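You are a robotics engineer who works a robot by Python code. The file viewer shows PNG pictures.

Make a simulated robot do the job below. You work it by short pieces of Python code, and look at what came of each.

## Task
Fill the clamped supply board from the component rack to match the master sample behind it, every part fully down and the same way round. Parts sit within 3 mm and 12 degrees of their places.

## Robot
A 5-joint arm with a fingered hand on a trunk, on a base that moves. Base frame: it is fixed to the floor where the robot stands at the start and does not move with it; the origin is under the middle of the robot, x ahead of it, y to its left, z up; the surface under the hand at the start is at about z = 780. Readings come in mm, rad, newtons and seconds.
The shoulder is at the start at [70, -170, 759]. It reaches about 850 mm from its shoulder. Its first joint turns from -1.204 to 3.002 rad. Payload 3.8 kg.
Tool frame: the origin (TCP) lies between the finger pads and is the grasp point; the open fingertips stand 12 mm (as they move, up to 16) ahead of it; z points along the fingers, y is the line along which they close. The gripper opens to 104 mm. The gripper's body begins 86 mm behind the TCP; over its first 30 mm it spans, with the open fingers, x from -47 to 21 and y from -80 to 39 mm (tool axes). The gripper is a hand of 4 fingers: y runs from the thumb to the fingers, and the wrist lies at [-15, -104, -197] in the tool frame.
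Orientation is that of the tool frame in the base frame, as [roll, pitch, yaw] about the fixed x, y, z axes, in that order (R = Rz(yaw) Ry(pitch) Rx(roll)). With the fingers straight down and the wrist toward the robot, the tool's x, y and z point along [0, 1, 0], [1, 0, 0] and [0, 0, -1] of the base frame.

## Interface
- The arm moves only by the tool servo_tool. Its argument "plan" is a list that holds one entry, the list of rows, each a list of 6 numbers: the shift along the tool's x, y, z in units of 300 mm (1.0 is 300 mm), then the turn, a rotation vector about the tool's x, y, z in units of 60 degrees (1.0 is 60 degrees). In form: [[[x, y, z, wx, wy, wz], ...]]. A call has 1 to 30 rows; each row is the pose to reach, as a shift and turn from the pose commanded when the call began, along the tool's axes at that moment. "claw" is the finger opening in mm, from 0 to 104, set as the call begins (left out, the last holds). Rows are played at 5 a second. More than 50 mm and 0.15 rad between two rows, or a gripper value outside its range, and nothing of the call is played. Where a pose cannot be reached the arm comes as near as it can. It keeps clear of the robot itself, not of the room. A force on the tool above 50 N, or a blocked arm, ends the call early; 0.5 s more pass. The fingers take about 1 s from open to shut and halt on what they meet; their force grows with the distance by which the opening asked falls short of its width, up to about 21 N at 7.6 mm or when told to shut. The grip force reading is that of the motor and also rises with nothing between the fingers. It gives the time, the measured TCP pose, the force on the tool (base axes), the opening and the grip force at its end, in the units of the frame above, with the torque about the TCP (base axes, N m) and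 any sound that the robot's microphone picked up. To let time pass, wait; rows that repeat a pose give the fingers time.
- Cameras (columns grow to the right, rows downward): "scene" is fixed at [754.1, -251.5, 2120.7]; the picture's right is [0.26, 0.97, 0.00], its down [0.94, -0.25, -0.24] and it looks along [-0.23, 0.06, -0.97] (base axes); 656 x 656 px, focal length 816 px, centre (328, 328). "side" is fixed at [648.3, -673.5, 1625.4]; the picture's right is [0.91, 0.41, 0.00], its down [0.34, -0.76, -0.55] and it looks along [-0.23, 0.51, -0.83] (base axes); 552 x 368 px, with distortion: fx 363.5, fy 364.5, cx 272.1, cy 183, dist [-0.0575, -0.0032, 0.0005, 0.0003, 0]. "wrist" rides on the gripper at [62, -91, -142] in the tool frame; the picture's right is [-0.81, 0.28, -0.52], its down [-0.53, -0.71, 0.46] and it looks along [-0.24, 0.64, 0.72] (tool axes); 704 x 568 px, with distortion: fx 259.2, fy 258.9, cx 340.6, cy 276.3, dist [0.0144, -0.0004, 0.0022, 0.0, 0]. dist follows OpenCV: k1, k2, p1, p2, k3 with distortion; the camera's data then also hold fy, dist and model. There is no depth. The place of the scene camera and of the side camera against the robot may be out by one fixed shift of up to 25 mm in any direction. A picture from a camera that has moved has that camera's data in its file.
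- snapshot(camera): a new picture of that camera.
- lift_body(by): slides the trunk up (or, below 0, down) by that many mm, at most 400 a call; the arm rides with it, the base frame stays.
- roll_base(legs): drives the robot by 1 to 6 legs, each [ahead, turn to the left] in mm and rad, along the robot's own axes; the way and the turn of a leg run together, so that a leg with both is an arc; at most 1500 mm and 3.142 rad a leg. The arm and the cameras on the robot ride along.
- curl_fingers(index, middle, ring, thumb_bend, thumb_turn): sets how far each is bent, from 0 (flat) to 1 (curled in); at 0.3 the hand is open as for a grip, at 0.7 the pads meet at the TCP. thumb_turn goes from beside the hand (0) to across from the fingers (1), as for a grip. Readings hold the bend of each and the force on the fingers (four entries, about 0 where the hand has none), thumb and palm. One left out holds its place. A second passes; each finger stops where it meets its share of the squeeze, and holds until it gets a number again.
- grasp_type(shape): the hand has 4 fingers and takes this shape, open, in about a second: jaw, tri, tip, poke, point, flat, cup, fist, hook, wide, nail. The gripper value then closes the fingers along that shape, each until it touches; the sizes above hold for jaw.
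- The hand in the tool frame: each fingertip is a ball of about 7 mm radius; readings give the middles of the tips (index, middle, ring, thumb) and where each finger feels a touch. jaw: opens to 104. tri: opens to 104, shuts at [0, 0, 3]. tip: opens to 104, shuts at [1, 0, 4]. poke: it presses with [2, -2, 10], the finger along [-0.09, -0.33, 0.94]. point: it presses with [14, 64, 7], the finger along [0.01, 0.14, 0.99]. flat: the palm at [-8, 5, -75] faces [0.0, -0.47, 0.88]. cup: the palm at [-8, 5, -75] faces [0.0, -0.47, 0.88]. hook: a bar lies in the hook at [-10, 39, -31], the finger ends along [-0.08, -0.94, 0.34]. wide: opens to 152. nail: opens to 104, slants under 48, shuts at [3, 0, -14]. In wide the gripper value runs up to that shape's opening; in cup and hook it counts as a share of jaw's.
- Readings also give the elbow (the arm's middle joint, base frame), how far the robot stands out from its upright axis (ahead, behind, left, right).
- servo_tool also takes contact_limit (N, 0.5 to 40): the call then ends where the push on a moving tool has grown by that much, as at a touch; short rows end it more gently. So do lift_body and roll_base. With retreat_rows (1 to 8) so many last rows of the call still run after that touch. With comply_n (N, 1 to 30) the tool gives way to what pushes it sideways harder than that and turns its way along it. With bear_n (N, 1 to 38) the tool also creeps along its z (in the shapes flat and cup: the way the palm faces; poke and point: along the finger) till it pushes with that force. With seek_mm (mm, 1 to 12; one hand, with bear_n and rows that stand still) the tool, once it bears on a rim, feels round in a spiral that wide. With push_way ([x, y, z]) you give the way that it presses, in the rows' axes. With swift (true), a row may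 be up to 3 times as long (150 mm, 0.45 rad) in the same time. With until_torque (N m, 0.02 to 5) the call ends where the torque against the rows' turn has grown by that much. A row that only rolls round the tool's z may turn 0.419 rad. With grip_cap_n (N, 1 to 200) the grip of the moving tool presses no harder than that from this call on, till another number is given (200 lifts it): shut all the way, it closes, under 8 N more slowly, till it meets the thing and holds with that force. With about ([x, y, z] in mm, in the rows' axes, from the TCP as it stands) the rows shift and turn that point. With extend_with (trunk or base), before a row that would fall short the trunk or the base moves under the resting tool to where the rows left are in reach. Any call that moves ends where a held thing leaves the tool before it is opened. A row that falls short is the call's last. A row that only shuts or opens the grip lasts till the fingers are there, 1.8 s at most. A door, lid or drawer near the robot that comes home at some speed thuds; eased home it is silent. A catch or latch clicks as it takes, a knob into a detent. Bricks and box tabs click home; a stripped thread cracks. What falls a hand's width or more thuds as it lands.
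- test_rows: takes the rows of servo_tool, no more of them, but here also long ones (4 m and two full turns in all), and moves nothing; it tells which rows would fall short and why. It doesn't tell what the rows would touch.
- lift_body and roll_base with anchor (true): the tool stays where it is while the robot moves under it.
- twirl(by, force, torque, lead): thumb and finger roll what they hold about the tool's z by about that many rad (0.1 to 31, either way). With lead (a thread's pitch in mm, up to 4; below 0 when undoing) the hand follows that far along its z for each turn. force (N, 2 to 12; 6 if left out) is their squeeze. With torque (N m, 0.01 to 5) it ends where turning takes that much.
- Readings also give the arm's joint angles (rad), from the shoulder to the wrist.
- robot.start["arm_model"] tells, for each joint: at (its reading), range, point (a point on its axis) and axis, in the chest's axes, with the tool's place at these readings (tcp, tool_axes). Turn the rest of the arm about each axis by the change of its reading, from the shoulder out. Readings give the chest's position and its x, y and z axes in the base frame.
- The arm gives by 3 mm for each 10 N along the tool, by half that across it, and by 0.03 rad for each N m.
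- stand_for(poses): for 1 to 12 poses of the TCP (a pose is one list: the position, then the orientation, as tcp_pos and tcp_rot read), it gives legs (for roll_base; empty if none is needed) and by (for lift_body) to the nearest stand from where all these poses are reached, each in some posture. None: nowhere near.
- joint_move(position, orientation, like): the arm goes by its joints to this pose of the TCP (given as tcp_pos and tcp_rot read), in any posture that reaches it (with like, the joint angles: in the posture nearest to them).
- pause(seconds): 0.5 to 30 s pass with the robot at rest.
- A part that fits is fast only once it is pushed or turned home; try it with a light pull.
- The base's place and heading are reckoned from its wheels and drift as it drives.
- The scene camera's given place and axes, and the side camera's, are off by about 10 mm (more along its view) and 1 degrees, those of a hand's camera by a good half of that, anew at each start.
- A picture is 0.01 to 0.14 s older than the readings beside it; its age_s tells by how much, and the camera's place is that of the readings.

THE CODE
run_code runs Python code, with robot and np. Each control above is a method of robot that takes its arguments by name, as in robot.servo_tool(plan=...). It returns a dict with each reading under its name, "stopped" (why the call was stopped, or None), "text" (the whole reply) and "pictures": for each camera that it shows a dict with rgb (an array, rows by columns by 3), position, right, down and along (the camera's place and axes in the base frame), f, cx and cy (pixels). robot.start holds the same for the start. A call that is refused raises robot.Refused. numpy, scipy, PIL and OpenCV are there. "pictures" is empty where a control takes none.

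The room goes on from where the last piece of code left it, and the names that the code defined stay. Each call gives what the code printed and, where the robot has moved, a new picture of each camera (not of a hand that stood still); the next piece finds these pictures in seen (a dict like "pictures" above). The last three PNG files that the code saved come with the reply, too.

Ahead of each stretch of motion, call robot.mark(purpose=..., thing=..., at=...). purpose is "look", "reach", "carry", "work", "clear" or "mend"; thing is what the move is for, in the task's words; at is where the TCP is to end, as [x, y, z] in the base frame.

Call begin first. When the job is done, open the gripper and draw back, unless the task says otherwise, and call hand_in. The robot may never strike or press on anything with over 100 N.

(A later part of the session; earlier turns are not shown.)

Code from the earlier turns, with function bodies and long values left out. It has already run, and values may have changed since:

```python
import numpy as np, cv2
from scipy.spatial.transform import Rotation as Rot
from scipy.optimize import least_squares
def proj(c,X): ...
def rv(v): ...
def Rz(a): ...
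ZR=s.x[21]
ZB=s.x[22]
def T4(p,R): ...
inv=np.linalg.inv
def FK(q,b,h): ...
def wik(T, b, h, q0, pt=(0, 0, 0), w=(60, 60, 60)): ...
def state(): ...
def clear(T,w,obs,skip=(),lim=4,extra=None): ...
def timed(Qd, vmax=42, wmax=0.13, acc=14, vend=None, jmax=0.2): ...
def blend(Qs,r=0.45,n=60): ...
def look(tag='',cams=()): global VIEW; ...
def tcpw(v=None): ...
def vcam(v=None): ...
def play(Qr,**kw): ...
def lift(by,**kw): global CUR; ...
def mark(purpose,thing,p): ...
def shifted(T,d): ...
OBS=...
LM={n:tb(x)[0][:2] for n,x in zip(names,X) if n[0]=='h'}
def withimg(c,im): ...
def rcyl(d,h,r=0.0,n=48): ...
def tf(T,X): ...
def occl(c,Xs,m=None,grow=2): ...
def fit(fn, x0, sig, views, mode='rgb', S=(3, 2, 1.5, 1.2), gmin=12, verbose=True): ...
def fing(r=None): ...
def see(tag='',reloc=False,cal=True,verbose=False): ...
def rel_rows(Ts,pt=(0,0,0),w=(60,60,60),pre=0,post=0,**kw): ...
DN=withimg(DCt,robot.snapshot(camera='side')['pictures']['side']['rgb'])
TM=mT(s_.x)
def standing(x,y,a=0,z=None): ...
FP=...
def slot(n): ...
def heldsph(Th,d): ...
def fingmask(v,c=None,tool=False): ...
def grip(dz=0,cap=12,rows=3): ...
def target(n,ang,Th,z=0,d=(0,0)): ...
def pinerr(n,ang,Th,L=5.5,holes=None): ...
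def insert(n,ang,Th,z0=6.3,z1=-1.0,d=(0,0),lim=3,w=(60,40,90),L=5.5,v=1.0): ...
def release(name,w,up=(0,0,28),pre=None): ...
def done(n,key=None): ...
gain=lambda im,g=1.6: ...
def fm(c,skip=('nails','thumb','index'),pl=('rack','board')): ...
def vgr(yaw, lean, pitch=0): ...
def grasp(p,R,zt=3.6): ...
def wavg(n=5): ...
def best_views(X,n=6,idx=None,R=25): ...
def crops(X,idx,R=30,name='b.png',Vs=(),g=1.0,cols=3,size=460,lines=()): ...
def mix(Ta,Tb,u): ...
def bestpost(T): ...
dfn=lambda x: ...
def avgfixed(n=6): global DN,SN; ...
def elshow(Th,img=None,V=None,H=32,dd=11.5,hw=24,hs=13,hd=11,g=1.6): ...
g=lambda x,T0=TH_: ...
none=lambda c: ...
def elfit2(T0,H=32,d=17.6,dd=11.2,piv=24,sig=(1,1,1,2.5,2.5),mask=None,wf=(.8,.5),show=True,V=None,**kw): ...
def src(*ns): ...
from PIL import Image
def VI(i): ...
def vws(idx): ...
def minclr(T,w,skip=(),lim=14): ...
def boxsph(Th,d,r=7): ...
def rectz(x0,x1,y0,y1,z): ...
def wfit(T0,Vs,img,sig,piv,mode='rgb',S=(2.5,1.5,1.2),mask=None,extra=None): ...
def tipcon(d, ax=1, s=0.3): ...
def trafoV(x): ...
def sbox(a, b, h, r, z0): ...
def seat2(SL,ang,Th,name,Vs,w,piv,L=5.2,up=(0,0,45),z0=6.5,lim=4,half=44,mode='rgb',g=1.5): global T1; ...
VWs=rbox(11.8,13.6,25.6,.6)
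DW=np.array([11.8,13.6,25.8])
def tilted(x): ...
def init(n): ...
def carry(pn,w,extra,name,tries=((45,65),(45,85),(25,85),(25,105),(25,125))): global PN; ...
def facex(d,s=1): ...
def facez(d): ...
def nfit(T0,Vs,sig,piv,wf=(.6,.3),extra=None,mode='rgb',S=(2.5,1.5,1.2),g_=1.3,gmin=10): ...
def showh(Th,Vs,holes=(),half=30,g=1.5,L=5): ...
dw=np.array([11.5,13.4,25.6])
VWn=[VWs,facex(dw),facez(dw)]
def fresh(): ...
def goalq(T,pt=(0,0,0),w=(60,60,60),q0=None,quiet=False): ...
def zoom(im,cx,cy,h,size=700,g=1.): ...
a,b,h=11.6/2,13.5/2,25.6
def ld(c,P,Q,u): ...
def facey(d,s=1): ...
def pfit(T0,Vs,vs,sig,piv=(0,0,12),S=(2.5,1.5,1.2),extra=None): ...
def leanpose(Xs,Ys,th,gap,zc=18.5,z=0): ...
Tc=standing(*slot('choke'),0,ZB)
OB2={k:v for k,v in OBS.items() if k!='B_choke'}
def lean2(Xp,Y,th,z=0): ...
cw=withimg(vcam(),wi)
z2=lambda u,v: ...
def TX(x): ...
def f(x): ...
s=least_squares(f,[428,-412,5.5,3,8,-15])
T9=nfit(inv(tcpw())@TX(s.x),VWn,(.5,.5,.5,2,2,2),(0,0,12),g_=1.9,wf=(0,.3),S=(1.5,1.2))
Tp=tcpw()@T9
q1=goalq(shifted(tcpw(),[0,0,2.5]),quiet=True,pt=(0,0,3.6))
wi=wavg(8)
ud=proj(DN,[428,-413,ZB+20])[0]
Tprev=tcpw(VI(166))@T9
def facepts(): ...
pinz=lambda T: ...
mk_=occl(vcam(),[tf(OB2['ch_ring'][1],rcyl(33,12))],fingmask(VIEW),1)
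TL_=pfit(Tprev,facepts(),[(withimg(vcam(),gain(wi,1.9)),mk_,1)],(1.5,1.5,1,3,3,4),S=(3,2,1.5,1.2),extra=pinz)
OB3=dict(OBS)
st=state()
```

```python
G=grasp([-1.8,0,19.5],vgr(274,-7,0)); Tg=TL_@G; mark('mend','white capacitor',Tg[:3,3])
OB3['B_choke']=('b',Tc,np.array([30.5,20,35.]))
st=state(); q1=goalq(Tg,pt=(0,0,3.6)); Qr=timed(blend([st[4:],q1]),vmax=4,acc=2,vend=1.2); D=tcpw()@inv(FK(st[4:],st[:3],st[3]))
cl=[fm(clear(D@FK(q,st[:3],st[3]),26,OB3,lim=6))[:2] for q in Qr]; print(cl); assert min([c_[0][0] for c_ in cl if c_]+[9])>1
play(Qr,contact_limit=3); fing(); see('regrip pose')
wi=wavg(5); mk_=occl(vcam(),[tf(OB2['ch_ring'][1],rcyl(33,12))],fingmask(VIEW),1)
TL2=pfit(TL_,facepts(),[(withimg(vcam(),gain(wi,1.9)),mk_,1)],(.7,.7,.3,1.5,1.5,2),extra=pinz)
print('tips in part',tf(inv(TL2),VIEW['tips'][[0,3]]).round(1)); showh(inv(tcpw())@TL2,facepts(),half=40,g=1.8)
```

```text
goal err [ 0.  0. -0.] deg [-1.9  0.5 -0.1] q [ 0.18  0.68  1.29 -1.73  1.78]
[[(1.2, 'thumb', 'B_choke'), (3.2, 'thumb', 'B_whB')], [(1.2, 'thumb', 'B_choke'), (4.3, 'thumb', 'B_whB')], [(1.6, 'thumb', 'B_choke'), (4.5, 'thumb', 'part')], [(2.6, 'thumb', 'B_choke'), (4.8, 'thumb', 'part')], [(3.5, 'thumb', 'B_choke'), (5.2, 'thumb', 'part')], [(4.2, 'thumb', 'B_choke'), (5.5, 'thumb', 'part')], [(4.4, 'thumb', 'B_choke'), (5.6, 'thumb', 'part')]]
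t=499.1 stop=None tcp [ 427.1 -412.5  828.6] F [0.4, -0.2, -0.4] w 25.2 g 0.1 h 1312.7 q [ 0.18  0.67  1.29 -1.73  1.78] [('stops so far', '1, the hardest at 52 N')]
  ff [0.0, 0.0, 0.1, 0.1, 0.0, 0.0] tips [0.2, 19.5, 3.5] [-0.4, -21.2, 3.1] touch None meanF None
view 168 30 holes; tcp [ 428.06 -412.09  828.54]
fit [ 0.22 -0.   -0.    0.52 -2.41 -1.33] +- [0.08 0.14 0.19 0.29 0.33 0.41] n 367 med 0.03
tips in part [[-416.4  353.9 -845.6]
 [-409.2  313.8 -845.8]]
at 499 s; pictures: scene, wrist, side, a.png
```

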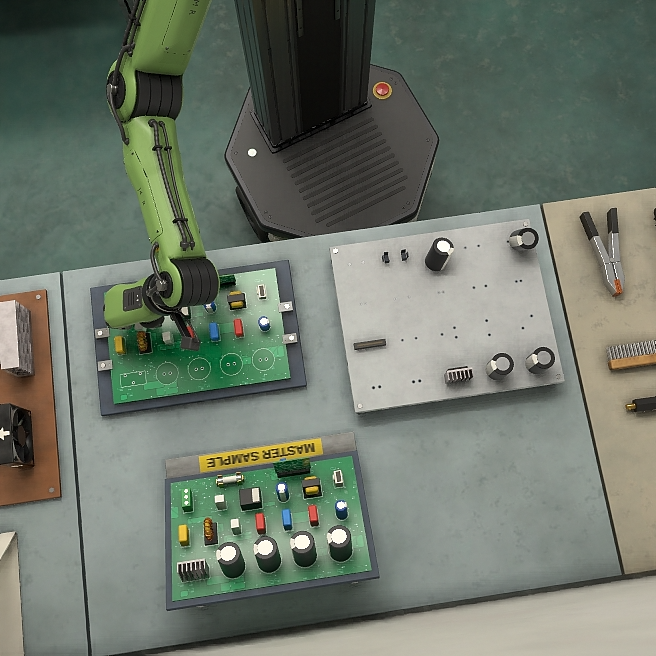

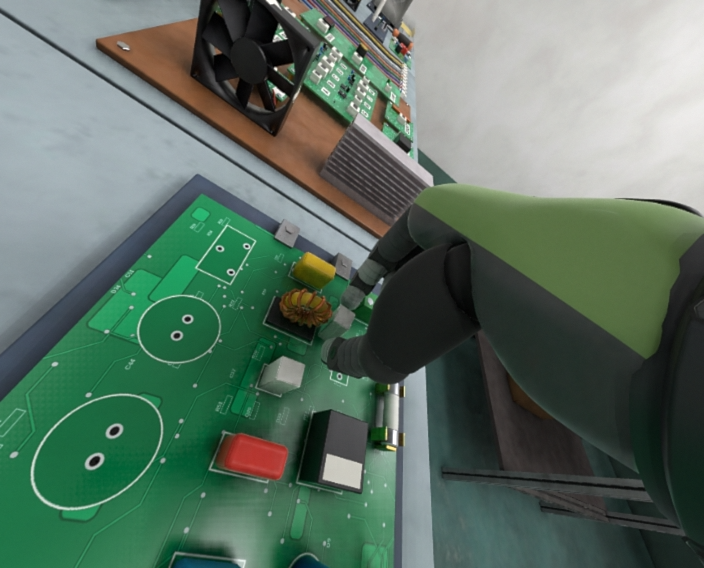

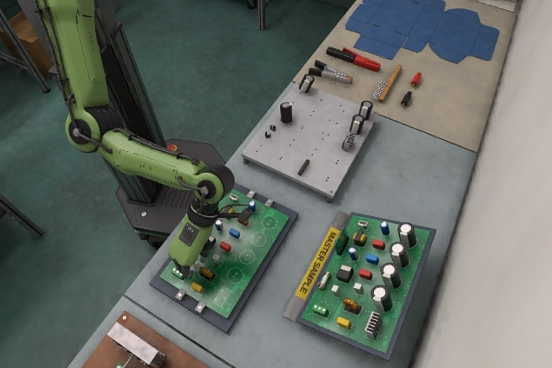

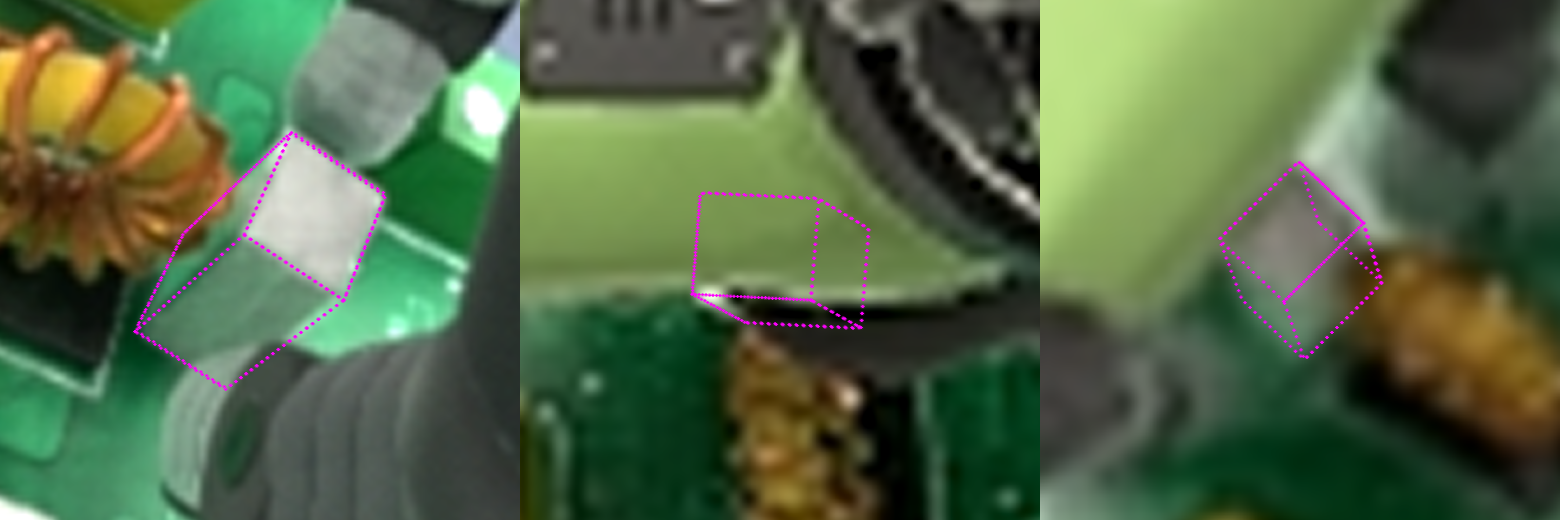

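```python
tp_=tf(inv(TL2)@tcpw(),VIEW['tips'][[0,3]]); print(tp_.round(1)); m=tp_.mean(0); assert -3<m[0]<0 and abs(m[1])<2.6 and 17<m[2]<22
grip(0,cap=10); see('regripped')
TH_=inv(tcpw())@TL2
T1=nfit(TH_,facepts()[:3],(1,1.5,.6,3,3,4),(0,0,20),extra=tipcon(.55,s=.6),wf=(0,.3),g_=1.7); print(tf(inv(T1),VIEW['tips'][[0,3]]).round(1)); showh(T1,VWn,half=36,g=1.7)
```

```text
[[ -0.2 -18.9  19.9]
 [ -4.3  21.6  18.7]]
t=501.3 stop=None tcp [ 428.6 -410.7  829. ] F [0.7, -0.3, 0.5] w 10.6 g 10.0 h 1312.7 q [ 0.18  0.67  1.29 -1.73  1.78] [('stops so far', '1, the hardest at 52 N')]
  ff [8.9, 0.0, 0.1, 0.0, 8.7, 0.1] tips [0.5, 11.5, 3.9] [-0.4, -13.3, 3.6] touch [[0.7, 5.8, 4.1], None, None, [0.1, -8.3, 2.5]] meanF [-0.06, 0.01, -0.09]
view 169 31 holes; tcp [ 428.54 -410.9   829.77]
fit [-0.57  1.72  0.78 -3.05  0.25  3.94] +- [0.13 0.33 0.44 0.64 0.25 0.59] n 360 med 0.06
[[ -0.6 -11.3  19.1]
 [ -2.   13.5  19.7]]
at 501 s; pictures: scene, wrist, side, a.png
```

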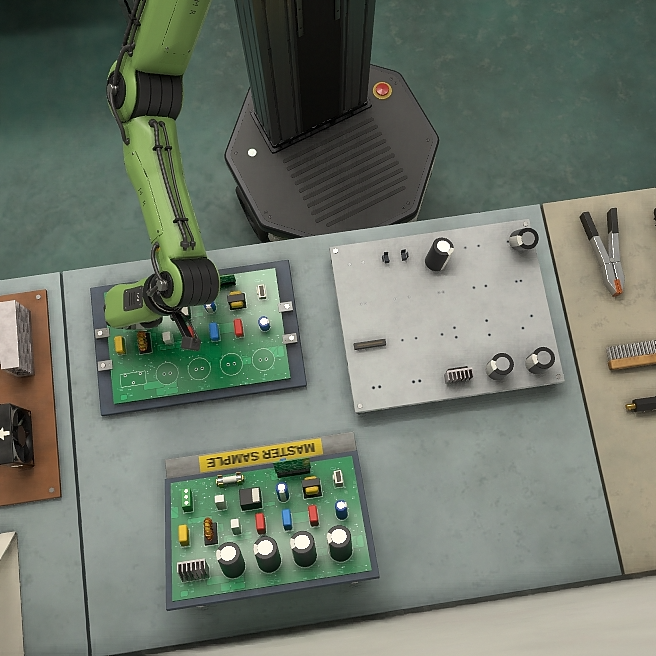

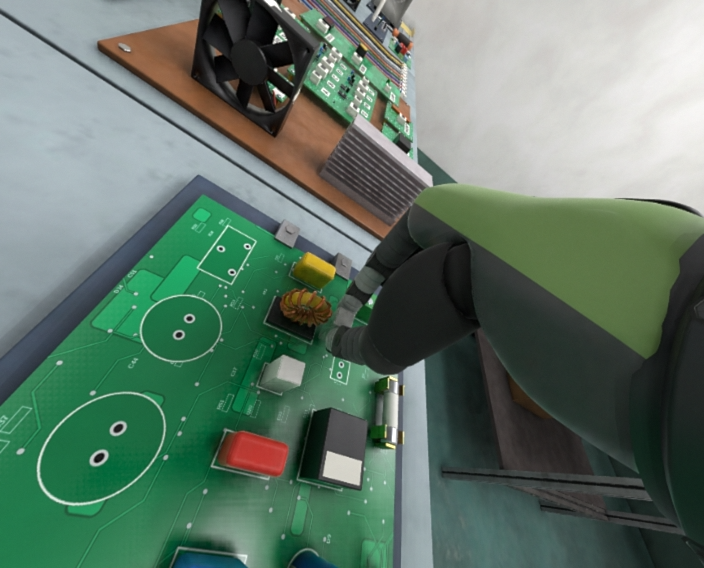

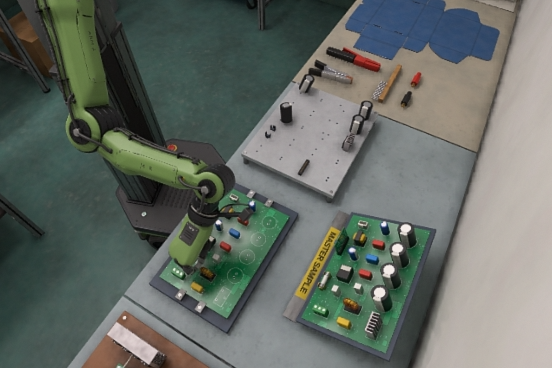

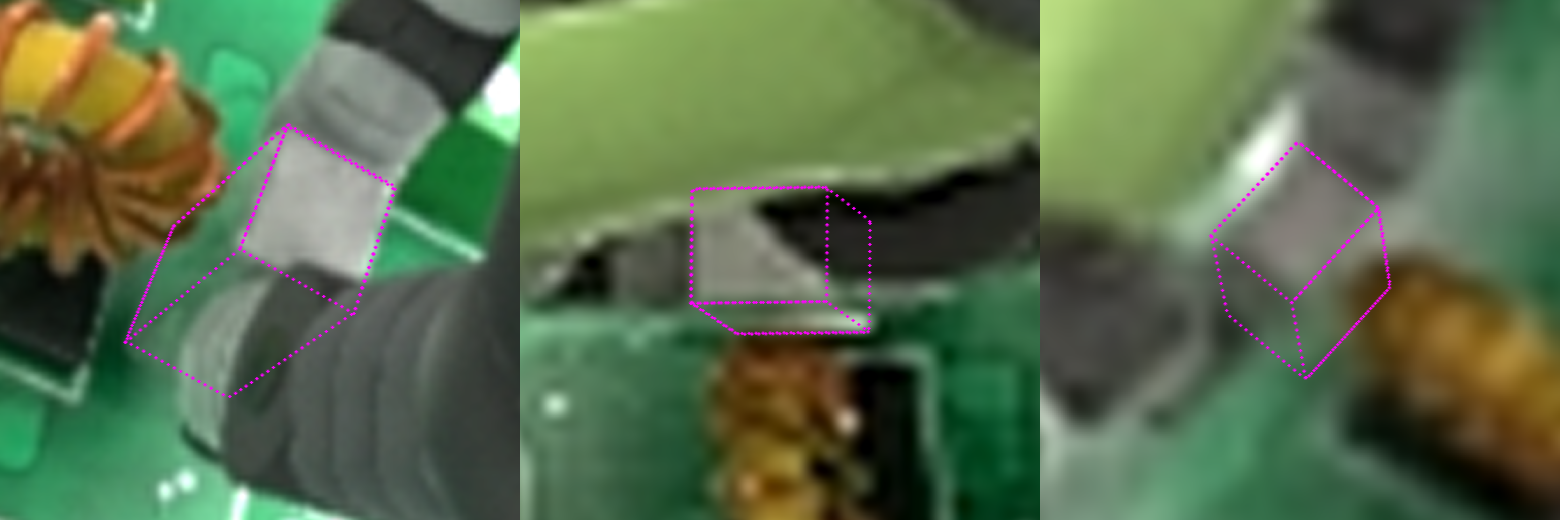

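```python
TH_=T1; PP=tf(TH_,[0,0,-3])[0]; HS_=heldsph(TH_,(13.6,13.6,26)); Tt=target('whA',0,TH_,0); st=state()
for d_ in (0,15,30,45): q,e,a_=wik(Tt,st[:3],st[3]+d_,st[4:],pt=PP); print(d_,a_.round(1),q.round(2),fm(clear(FK(q,st[:3],st[3]+d_),18,OBS,lim=8))[:2])
```

```text
0 [-3.9  0.  -0.3] [-0.02  0.69  1.53 -1.66  1.88] [(1.9, 'thumb', 'B_relay')]
15 [-3.  -0.  -0.2] [-0.02  0.67  1.49 -1.61  1.88] [(2.6, 'thumb', 'B_relay')]
30 [-2.  -0.  -0.1] [-0.01  0.66  1.44 -1.56  1.88] [(3.2, 'thumb', 'B_relay')]
45 [-1.  -0.  -0.1] [-0.    0.64  1.38 -1.51  1.88] [(3.8, 'thumb', 'B_relay')]
at 501 s; pictures: none, as the robot has not moved
```

```python
mark('carry','white capacitor',Tt[:3,3])
lift(46); see('lifted')
T1=nfit(TH_,VWn,(.6,.8,.5,3,3,3),(0,0,20),extra=tipcon(.55,s=.5),wf=(.5,.3),g_=1.5); print(tf(inv(T1),VIEW['tips'][[0,3]]).round(1)); showh(T1,VWn,half=32,g=1.6)
```

```text
t=502.4 stop=None tcp [ 428.2 -409.9  875.7] F [0.2, -0.8, -0.4] w 10.0 g 9.7 h 1356.8 q [ 0.18  0.67  1.29 -1.74  1.78] [('stops so far', '1, the hardest at 52 N')]
view 170 36 holes; tcp [ 429.08 -410.61  875.27]
fit [ 0.51 -0.2  -0.27  3.23 -0.19 -1.14] +- [0.1  0.23 0.36 0.45 0.18 0.31] n 415 med 0.04
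[[ -0.9 -11.2  20. ]
 [ -2.8  13.6  19.2]]
at 502 s; pictures: scene, wrist, side, a.png
```

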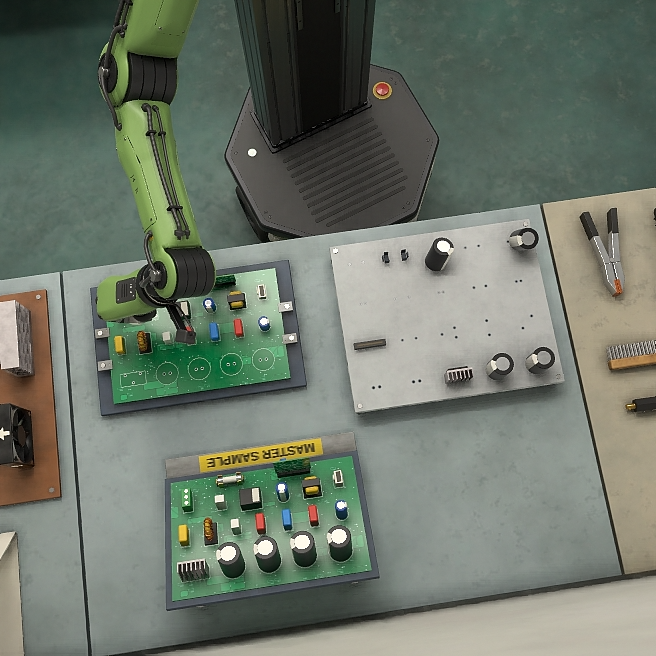

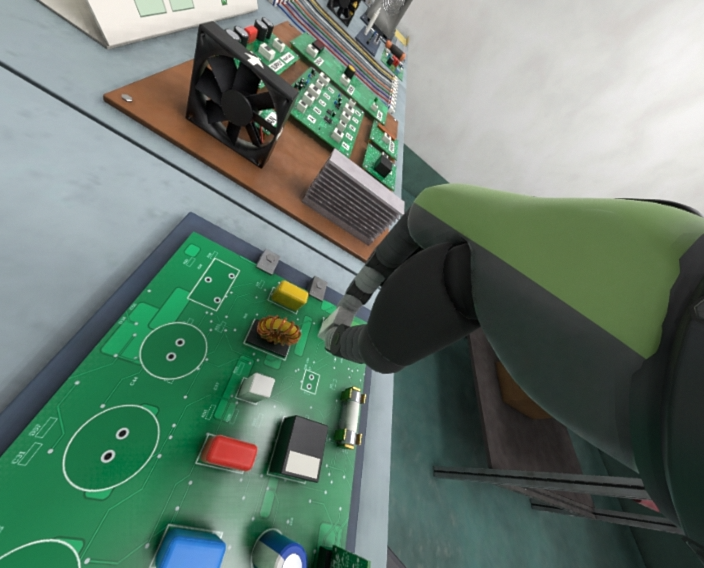

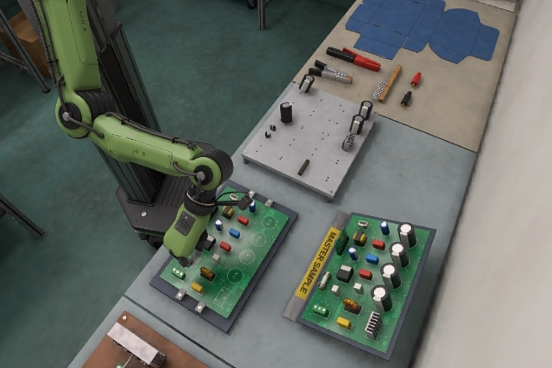

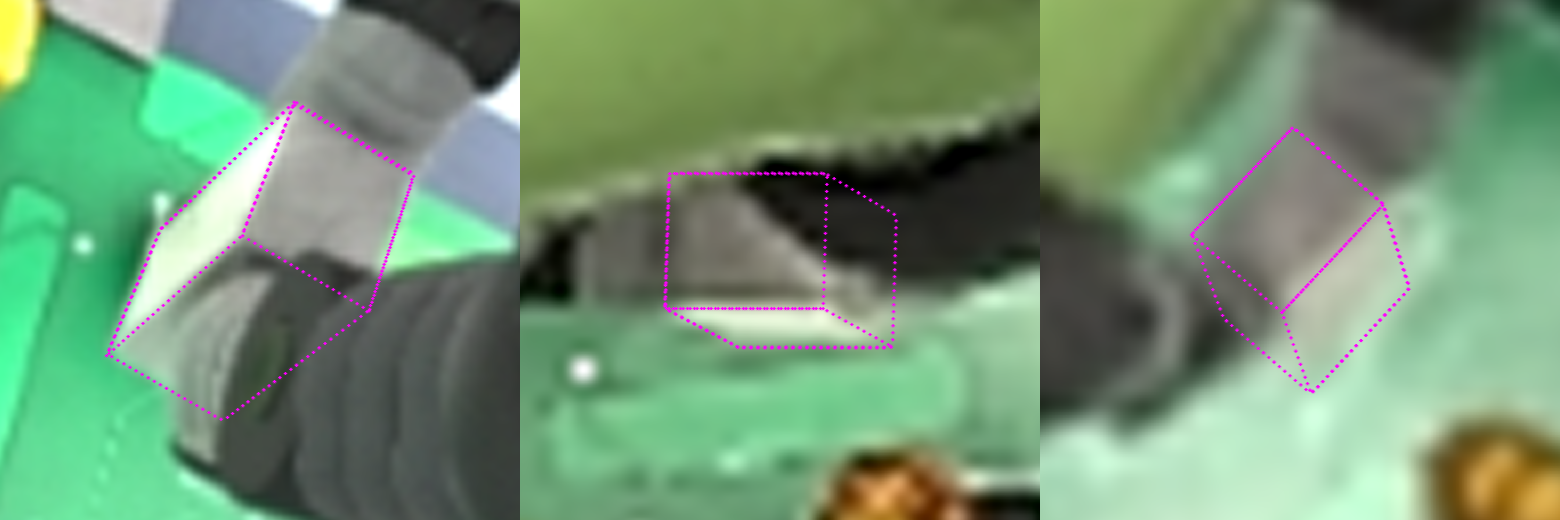

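```python
def moveto(Ts,w,skip=(),extra=None,lim=2,pt=(0,0,0),wt=(60,60,60),force=False,vmax=36,vend=6,**kw):
    if not fresh(): see('refresh')
    Qr=rel_rows(Ts,pt=pt,w=wt,vmax=vmax,vend=vend); st=state(); D=tcpw()@inv(FK(st[4:],st[:3],st[3])); bad={}
    assert np.linalg.norm(FK(st[4:],st[:3],st[3])[:3,3]-tcpw()[:3,3])<12
    for q in Qr:
        for d,hn,n in clear(D@FK(q,st[:3],st[3]),w,OBS,skip,lim,extra): bad[(hn,n)]=min(bad.get((hn,n),9),float(d))
    F=D@FK(Qr[-1],st[:3],st[3]); pe=tf(F,pt)[0]-tf(Ts[-1],pt)[0]; print('ori err',np.degrees(Rot.from_matrix(F[:3,:3]@Ts[-1][:3,:3].T).as_rotvec()).round(1),'pos err',pe.round(1),'near',bad)
    assert np.abs(pe).max()<1.5 and (force or not bad)
    play(Qr,**kw)
TH_=T1; PP=tf(TH_,[0,0,-3])[0]; HS_=heldsph(TH_,(13.6,13.6,26)); Tt=target('whA',0,TH_,0); st=state()
for d_ in (-30,0,30,45): q,e,a_=wik(Tt,st[:3],st[3]+d_,st[4:],pt=PP); print(d_,a_.round(1),q.round(2),fm(clear(FK(q,st[:3],st[3]+d_),18,OBS,lim=8))[:2])
```

```text
-30 [0. 0. 0.] [-0.03  0.68  1.5  -1.61  1.87] [(3.4, 'thumb', 'B_relay')]
0 [2.  0.1 0.1] [-0.02  0.64  1.4  -1.51  1.87] [(4.7, 'thumb', 'B_relay')]
30 [4.  0.2 0.2] [ 0.01  0.61  1.28 -1.4   1.85] [(5.9, 'thumb', 'B_relay')]
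45 [5.  0.3 0.3] [ 0.03  0.6   1.21 -1.34  1.85] [(6.5, 'thumb', 'B_relay')]
at 502 s; pictures: none, as the robot has not moved
```

```python
moveto([target('whA',0,TH_,28),target('whA',0,TH_,8.5)],11,pt=PP,skip=('board',),extra=HS_,vmax=14,vend=4)
see('whA hover'); T1=nfit(TH_,VWn,(.4,.5,.4,1.5,1.5,1.5),(0,0,20),extra=tipcon(1.0,s=.5),g_=1.6); pinerr('whA',0,T1,L=5); showh(T1,VWn,FP['whA'][0],half=34,g=1.7)
```

```text
ori err [1.5 0.1 0.1] pos err [ 0.  0. -0.] near {}
t=504.3 stop=None tcp [ 405.4 -395.   833.5] F [0.6, -0.7, 0.1] w 10.0 g 9.6 h 1356.8 q [-0.02  0.65  1.43 -1.53  1.87] [('stops so far', '1, the hardest at 52 N')]
view 171 34 holes; tcp [ 406.36 -394.14  833.05]
fit [ 0.   -0.    0.23 -0.33  0.   -0.3 ] +- [0.08 0.22 0.29 0.63 0.2  0.39] n 384 med 0.02
pin tips vs holes [[-0.28, -0.74, 4.57], [-0.3, -0.74, 4.43]] tilt/yaw [ 1.1  0.  -0.2]
at 504 s; pictures: scene, wrist, side, a.png
```

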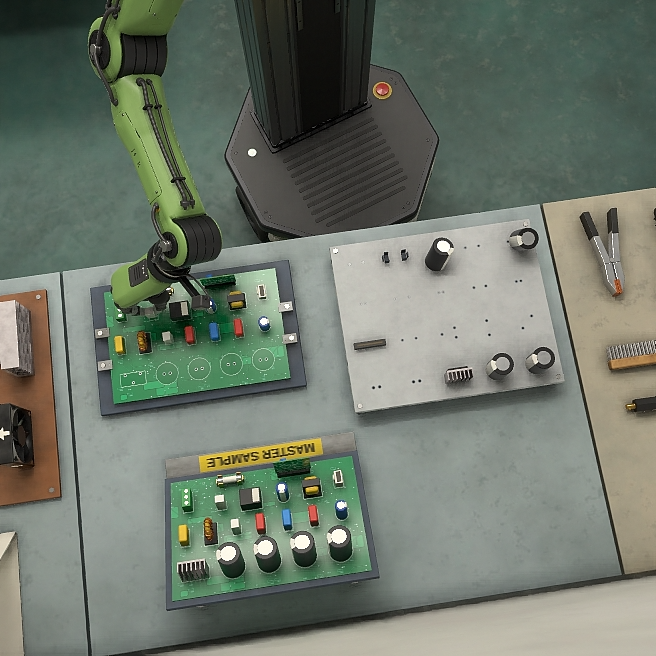

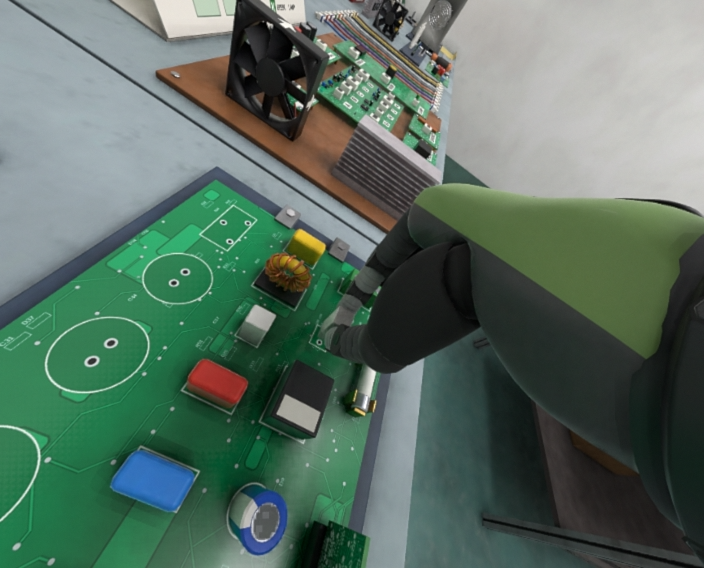

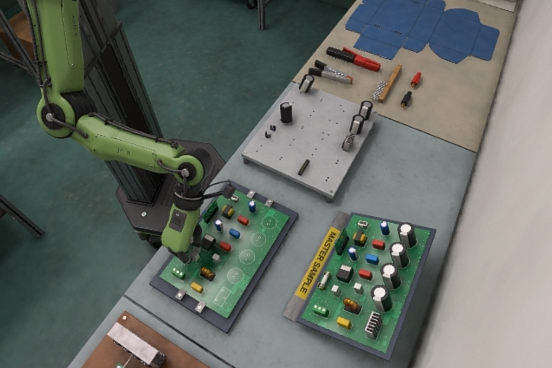

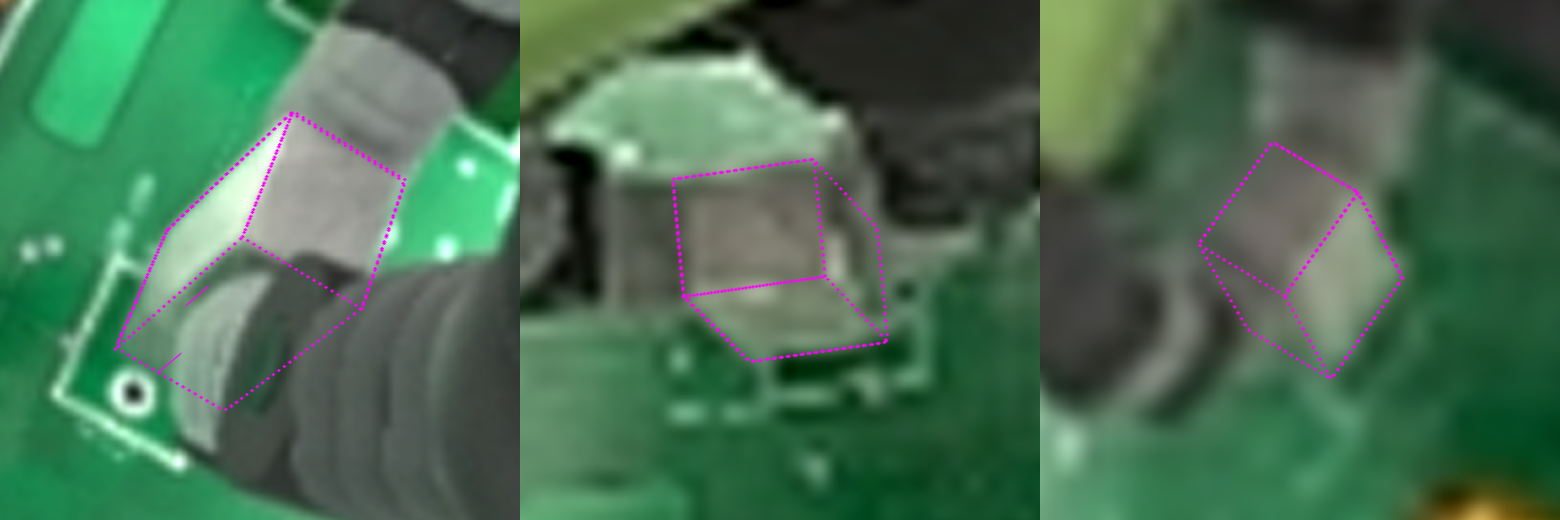

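```python
TH_=mix(TH_,T1,.6)
def seat3(SL,ang,Th,name,Vs,w,piv,L=5.0,up=(0,0,45),z0=6.5,lim=3.5,half=40,g=1.5,**kw):
    global T1
    mark('work',name,target(SL,ang,Th,0)[:3,3]); assert fresh()
    insert(SL,ang,Th,z0=z0,L=L,z1=-2.5,lim=lim); see(name+' in'); T1=nfit(Th,Vs,(.5,.5,1.2,2,1.5,1.5),piv,g_=g,**kw); e=pinerr(SL,ang,T1,L=0)
    if e[:,2].mean()>1.3: print('NOT DOWN'); Tp=tcpw()@T1
    else:
        release(name,w,up=up,pre=0.7); done(SL); Tp=standing(*slot(SL),ang,ZB); avgfixed()
    showh(inv(tcpw())@Tp,Vs,half=half,g=g)
seat3('whA',0,TH_,'white capacitor',VWn,18.5,(0,0,20),up=(0,-.5,45),half=34)
```

```text
t=507.7 stop=stopped in row 14: the force on the tool changed by as much as was asked; the commanded pose now lies on the row's line, as far along as the tool got tcp [ 406.3 -393.8  822.8] F [-1.2, 0.3, 1.0] w 10.2 g 9.8 h 1357.1 q [-0.01  0.64  1.39 -1.5   1.86] [('stops so far', '1, the hardest at 52 N'), ('stopped in row 14', "the force on the tool changed by as much as was asked; the commanded pose now lies on the row's line, as far along as the tool got")]
  ff [9.2, 0.0, 0.1, 0.1, 9.3, 0.1] tips [0.5, 11.5, 3.9] [1.6, -12.6, 2.8] touch [[0.4, 6.4, 3.5], None, None, [0.1, -7.4, 3.5]] meanF None
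view 172 34 holes; tcp [ 406.85 -392.93  823.22]
fit [ 0.14  0.01  0.14 -0.17 -3.26  0.2 ] +- [0.12 0.31 0.43 0.84 0.17 0.47] n 388 med 0.02
pin tips vs holes [[1.45, 0.71, -0.14], [1.47, 0.71, -0.38]] tilt/yaw [ 1.8 -3.2  0.1]
t=509.9 stop=None tcp [ 406.3 -395.5  869.7] F [0.4, 0.4, -0.8] w 17.5 g 0.1 h 1357.1 q [-0.03  0.69  1.54 -1.65  1.87] [('stops so far', '1, the hardest at 52 N')]
view 173 35 holes; tcp [ 406.79 -394.06  868.74]
at 510 s; pictures: scene, wrist, side, a.png
```

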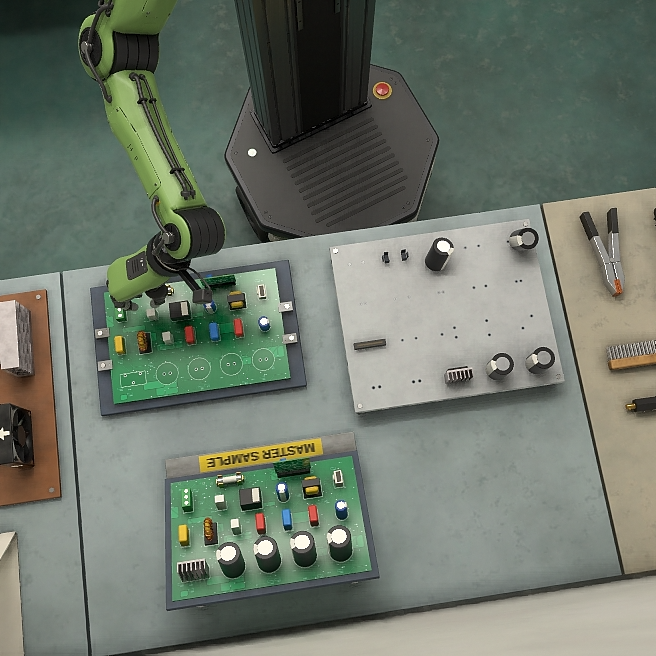

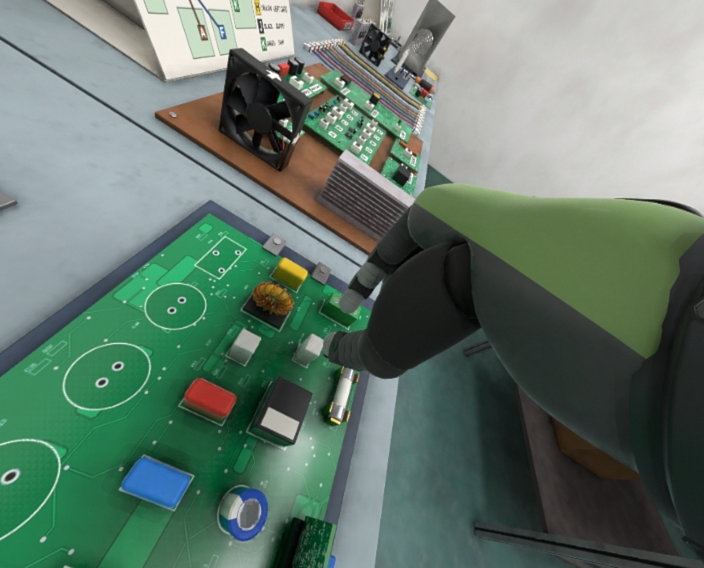

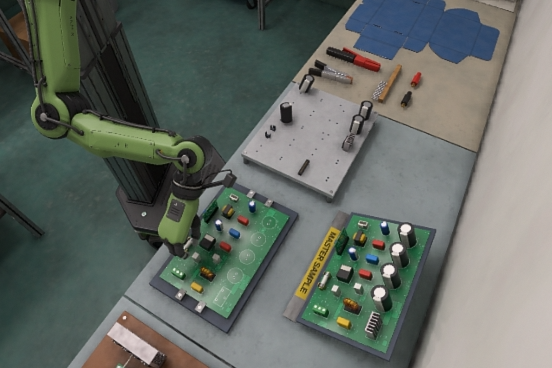

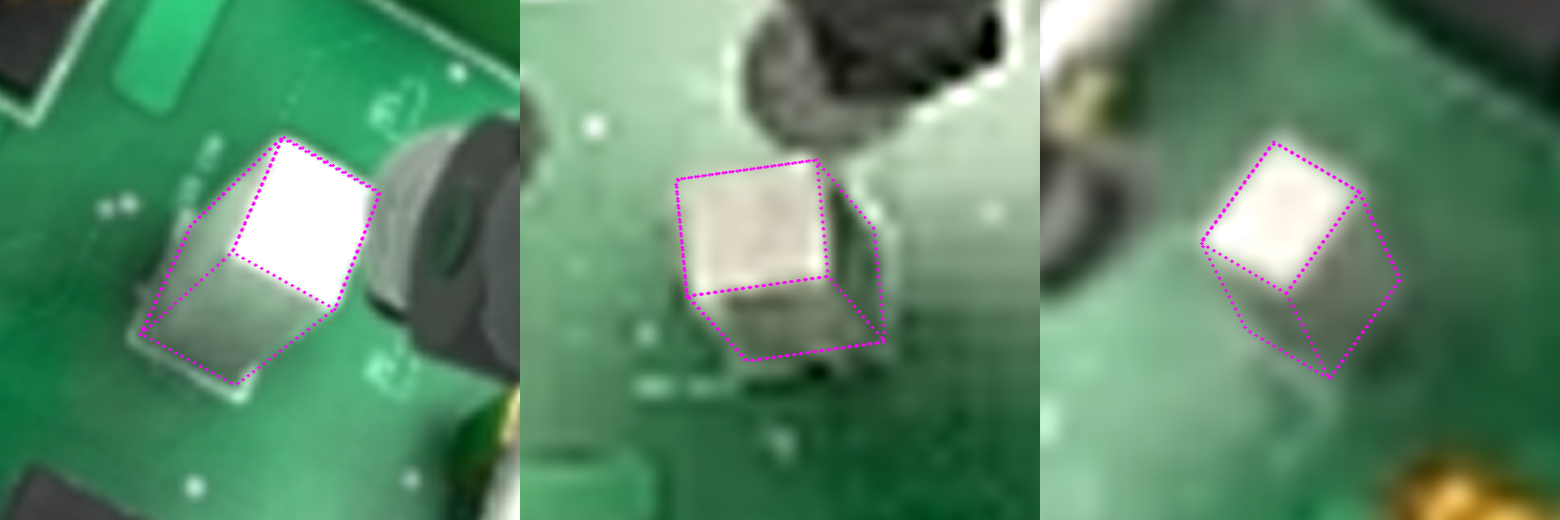

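```python
X=np.array([584,83,ZR+19]); idx=best_views(X,6); print(idx)
crops(X,idx,R=36,g=1.3,name='a.png')
Tm=TM@standing(*slot('sink'),0,0); Xm=tf(Tm,[0,0,19])[0]; idm=best_views(Xm,6); print(idm)
crops(Xm,idm,R=38,g=1.4,name='b.png'); print(OBS['sink'])
```

```text
[62, 64, 119, 83, 136, 158]
[130, 76, 51, 104, 124, 101]
('b', array([[  1.   ,  -0.   ,   0.   , 584.   ],
       [  0.   ,   1.   ,   0.   ,  83.   ],
       [  0.   ,   0.   ,   1.   , 826.782],
       [  0.   ,   0.   ,   0.   ,   1.   ]]), array([20., 41., 38.]))
at 510 s; pictures: a.png, b.png
```

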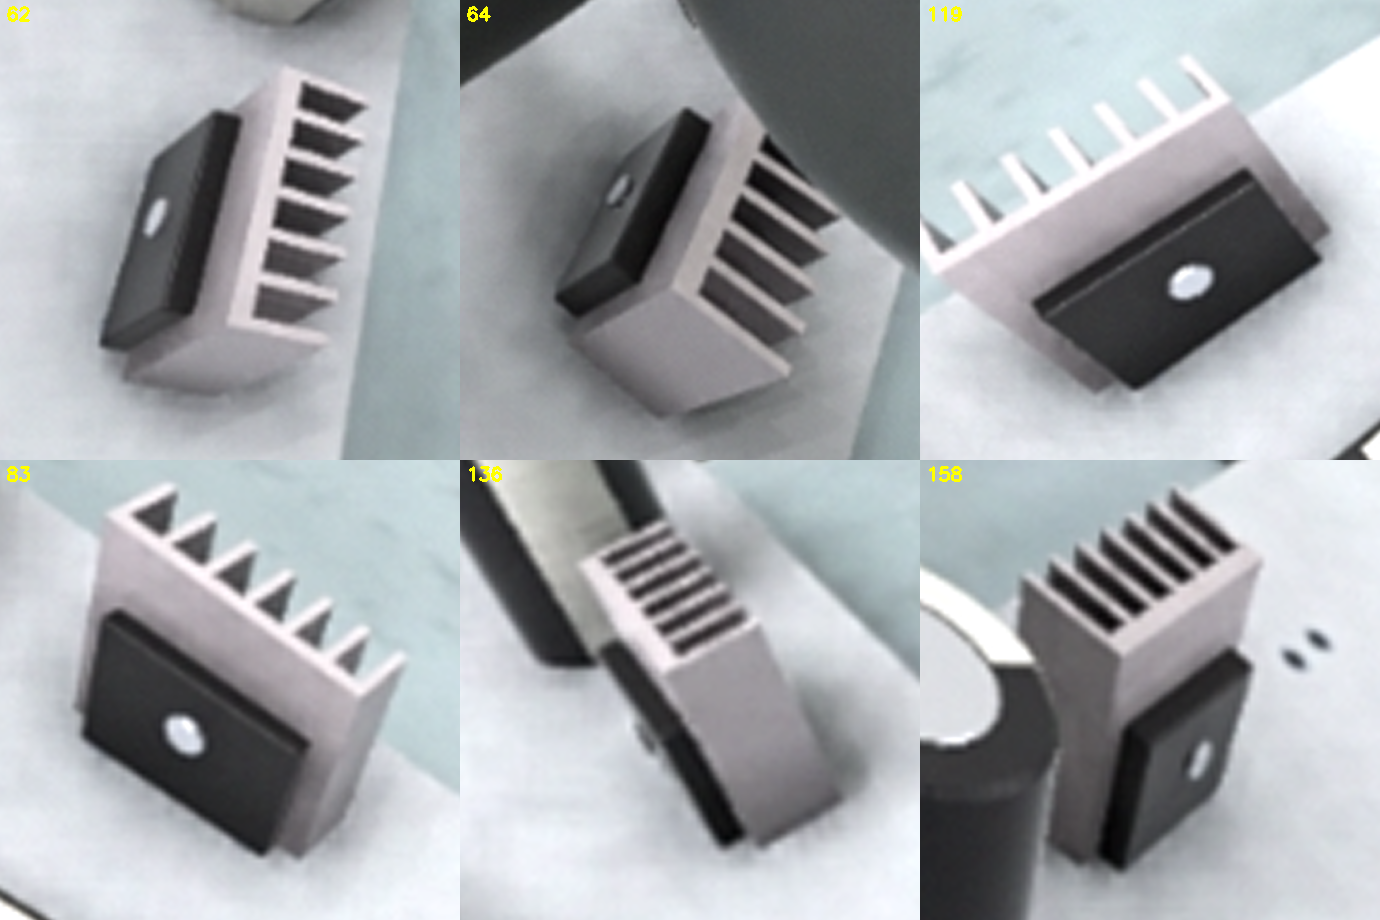

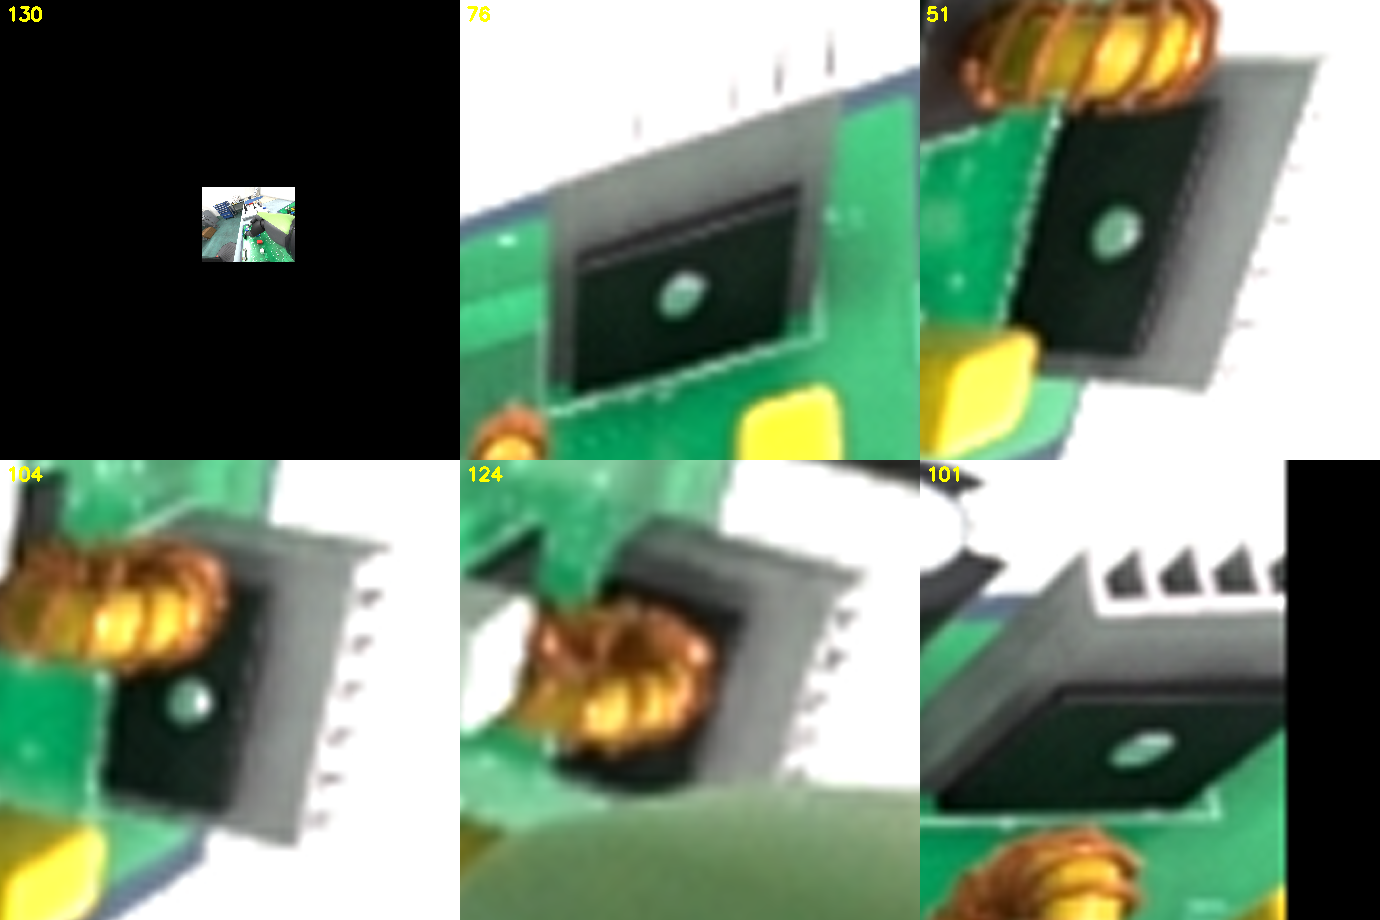

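```python
def obox(x0,x1,wy,z0,z1): return np.array([[x,s*wy/2,z] for x in (x0,x1) for s in (-1,1) for z in (z0,z1)],float)
def sinkV(x): return [obox(x[0],x[1],x[2],0,x[3]),obox(x[4],x[0],x[5],x[6],x[7])]
vs=vws([62,64,119,83,136,158,134,141,143,156])
x=fit(lambda x:[tf(standing(584.3,x[8],x[9],ZR),v) for v in sinkV(x)],[-5.5,10,40,38,-10,30,2,26,83,0],[2,2,2,2,2,3,2,3,2,2],vs,S=(5,3,2,1.5))
xs=x.copy(); TSr=standing(584.3,x[8],x[9],ZR); VS=sinkV(x)
crops([584,83,ZR+19],[62,64,119,83,136,158],R=36,Vs=[tf(TSr,v) for v in VS],g=1.3,name='a.png')
print(sorted([(k,v.round(2).tolist()) for k,v in LM.items() if k[0]=='h' and v[0]>570],key=lambda t:t[1][1]))
```

```text
fit [-4.24 10.71 39.91 34.58 -8.98 31.25  0.34 23.53 83.44  0.28] +- [0.04 0.03 0.04 0.05 0.03 0.09 0.05 0.11 0.02 0.06] n 1337 med 0.09
[('h1', [584.56, -51.33]), ('h2', [584.51, -41.21]), ('h3', [584.36, 13.54]), ('h4', [584.3, 23.58])]
at 510 s; pictures: a.png
```

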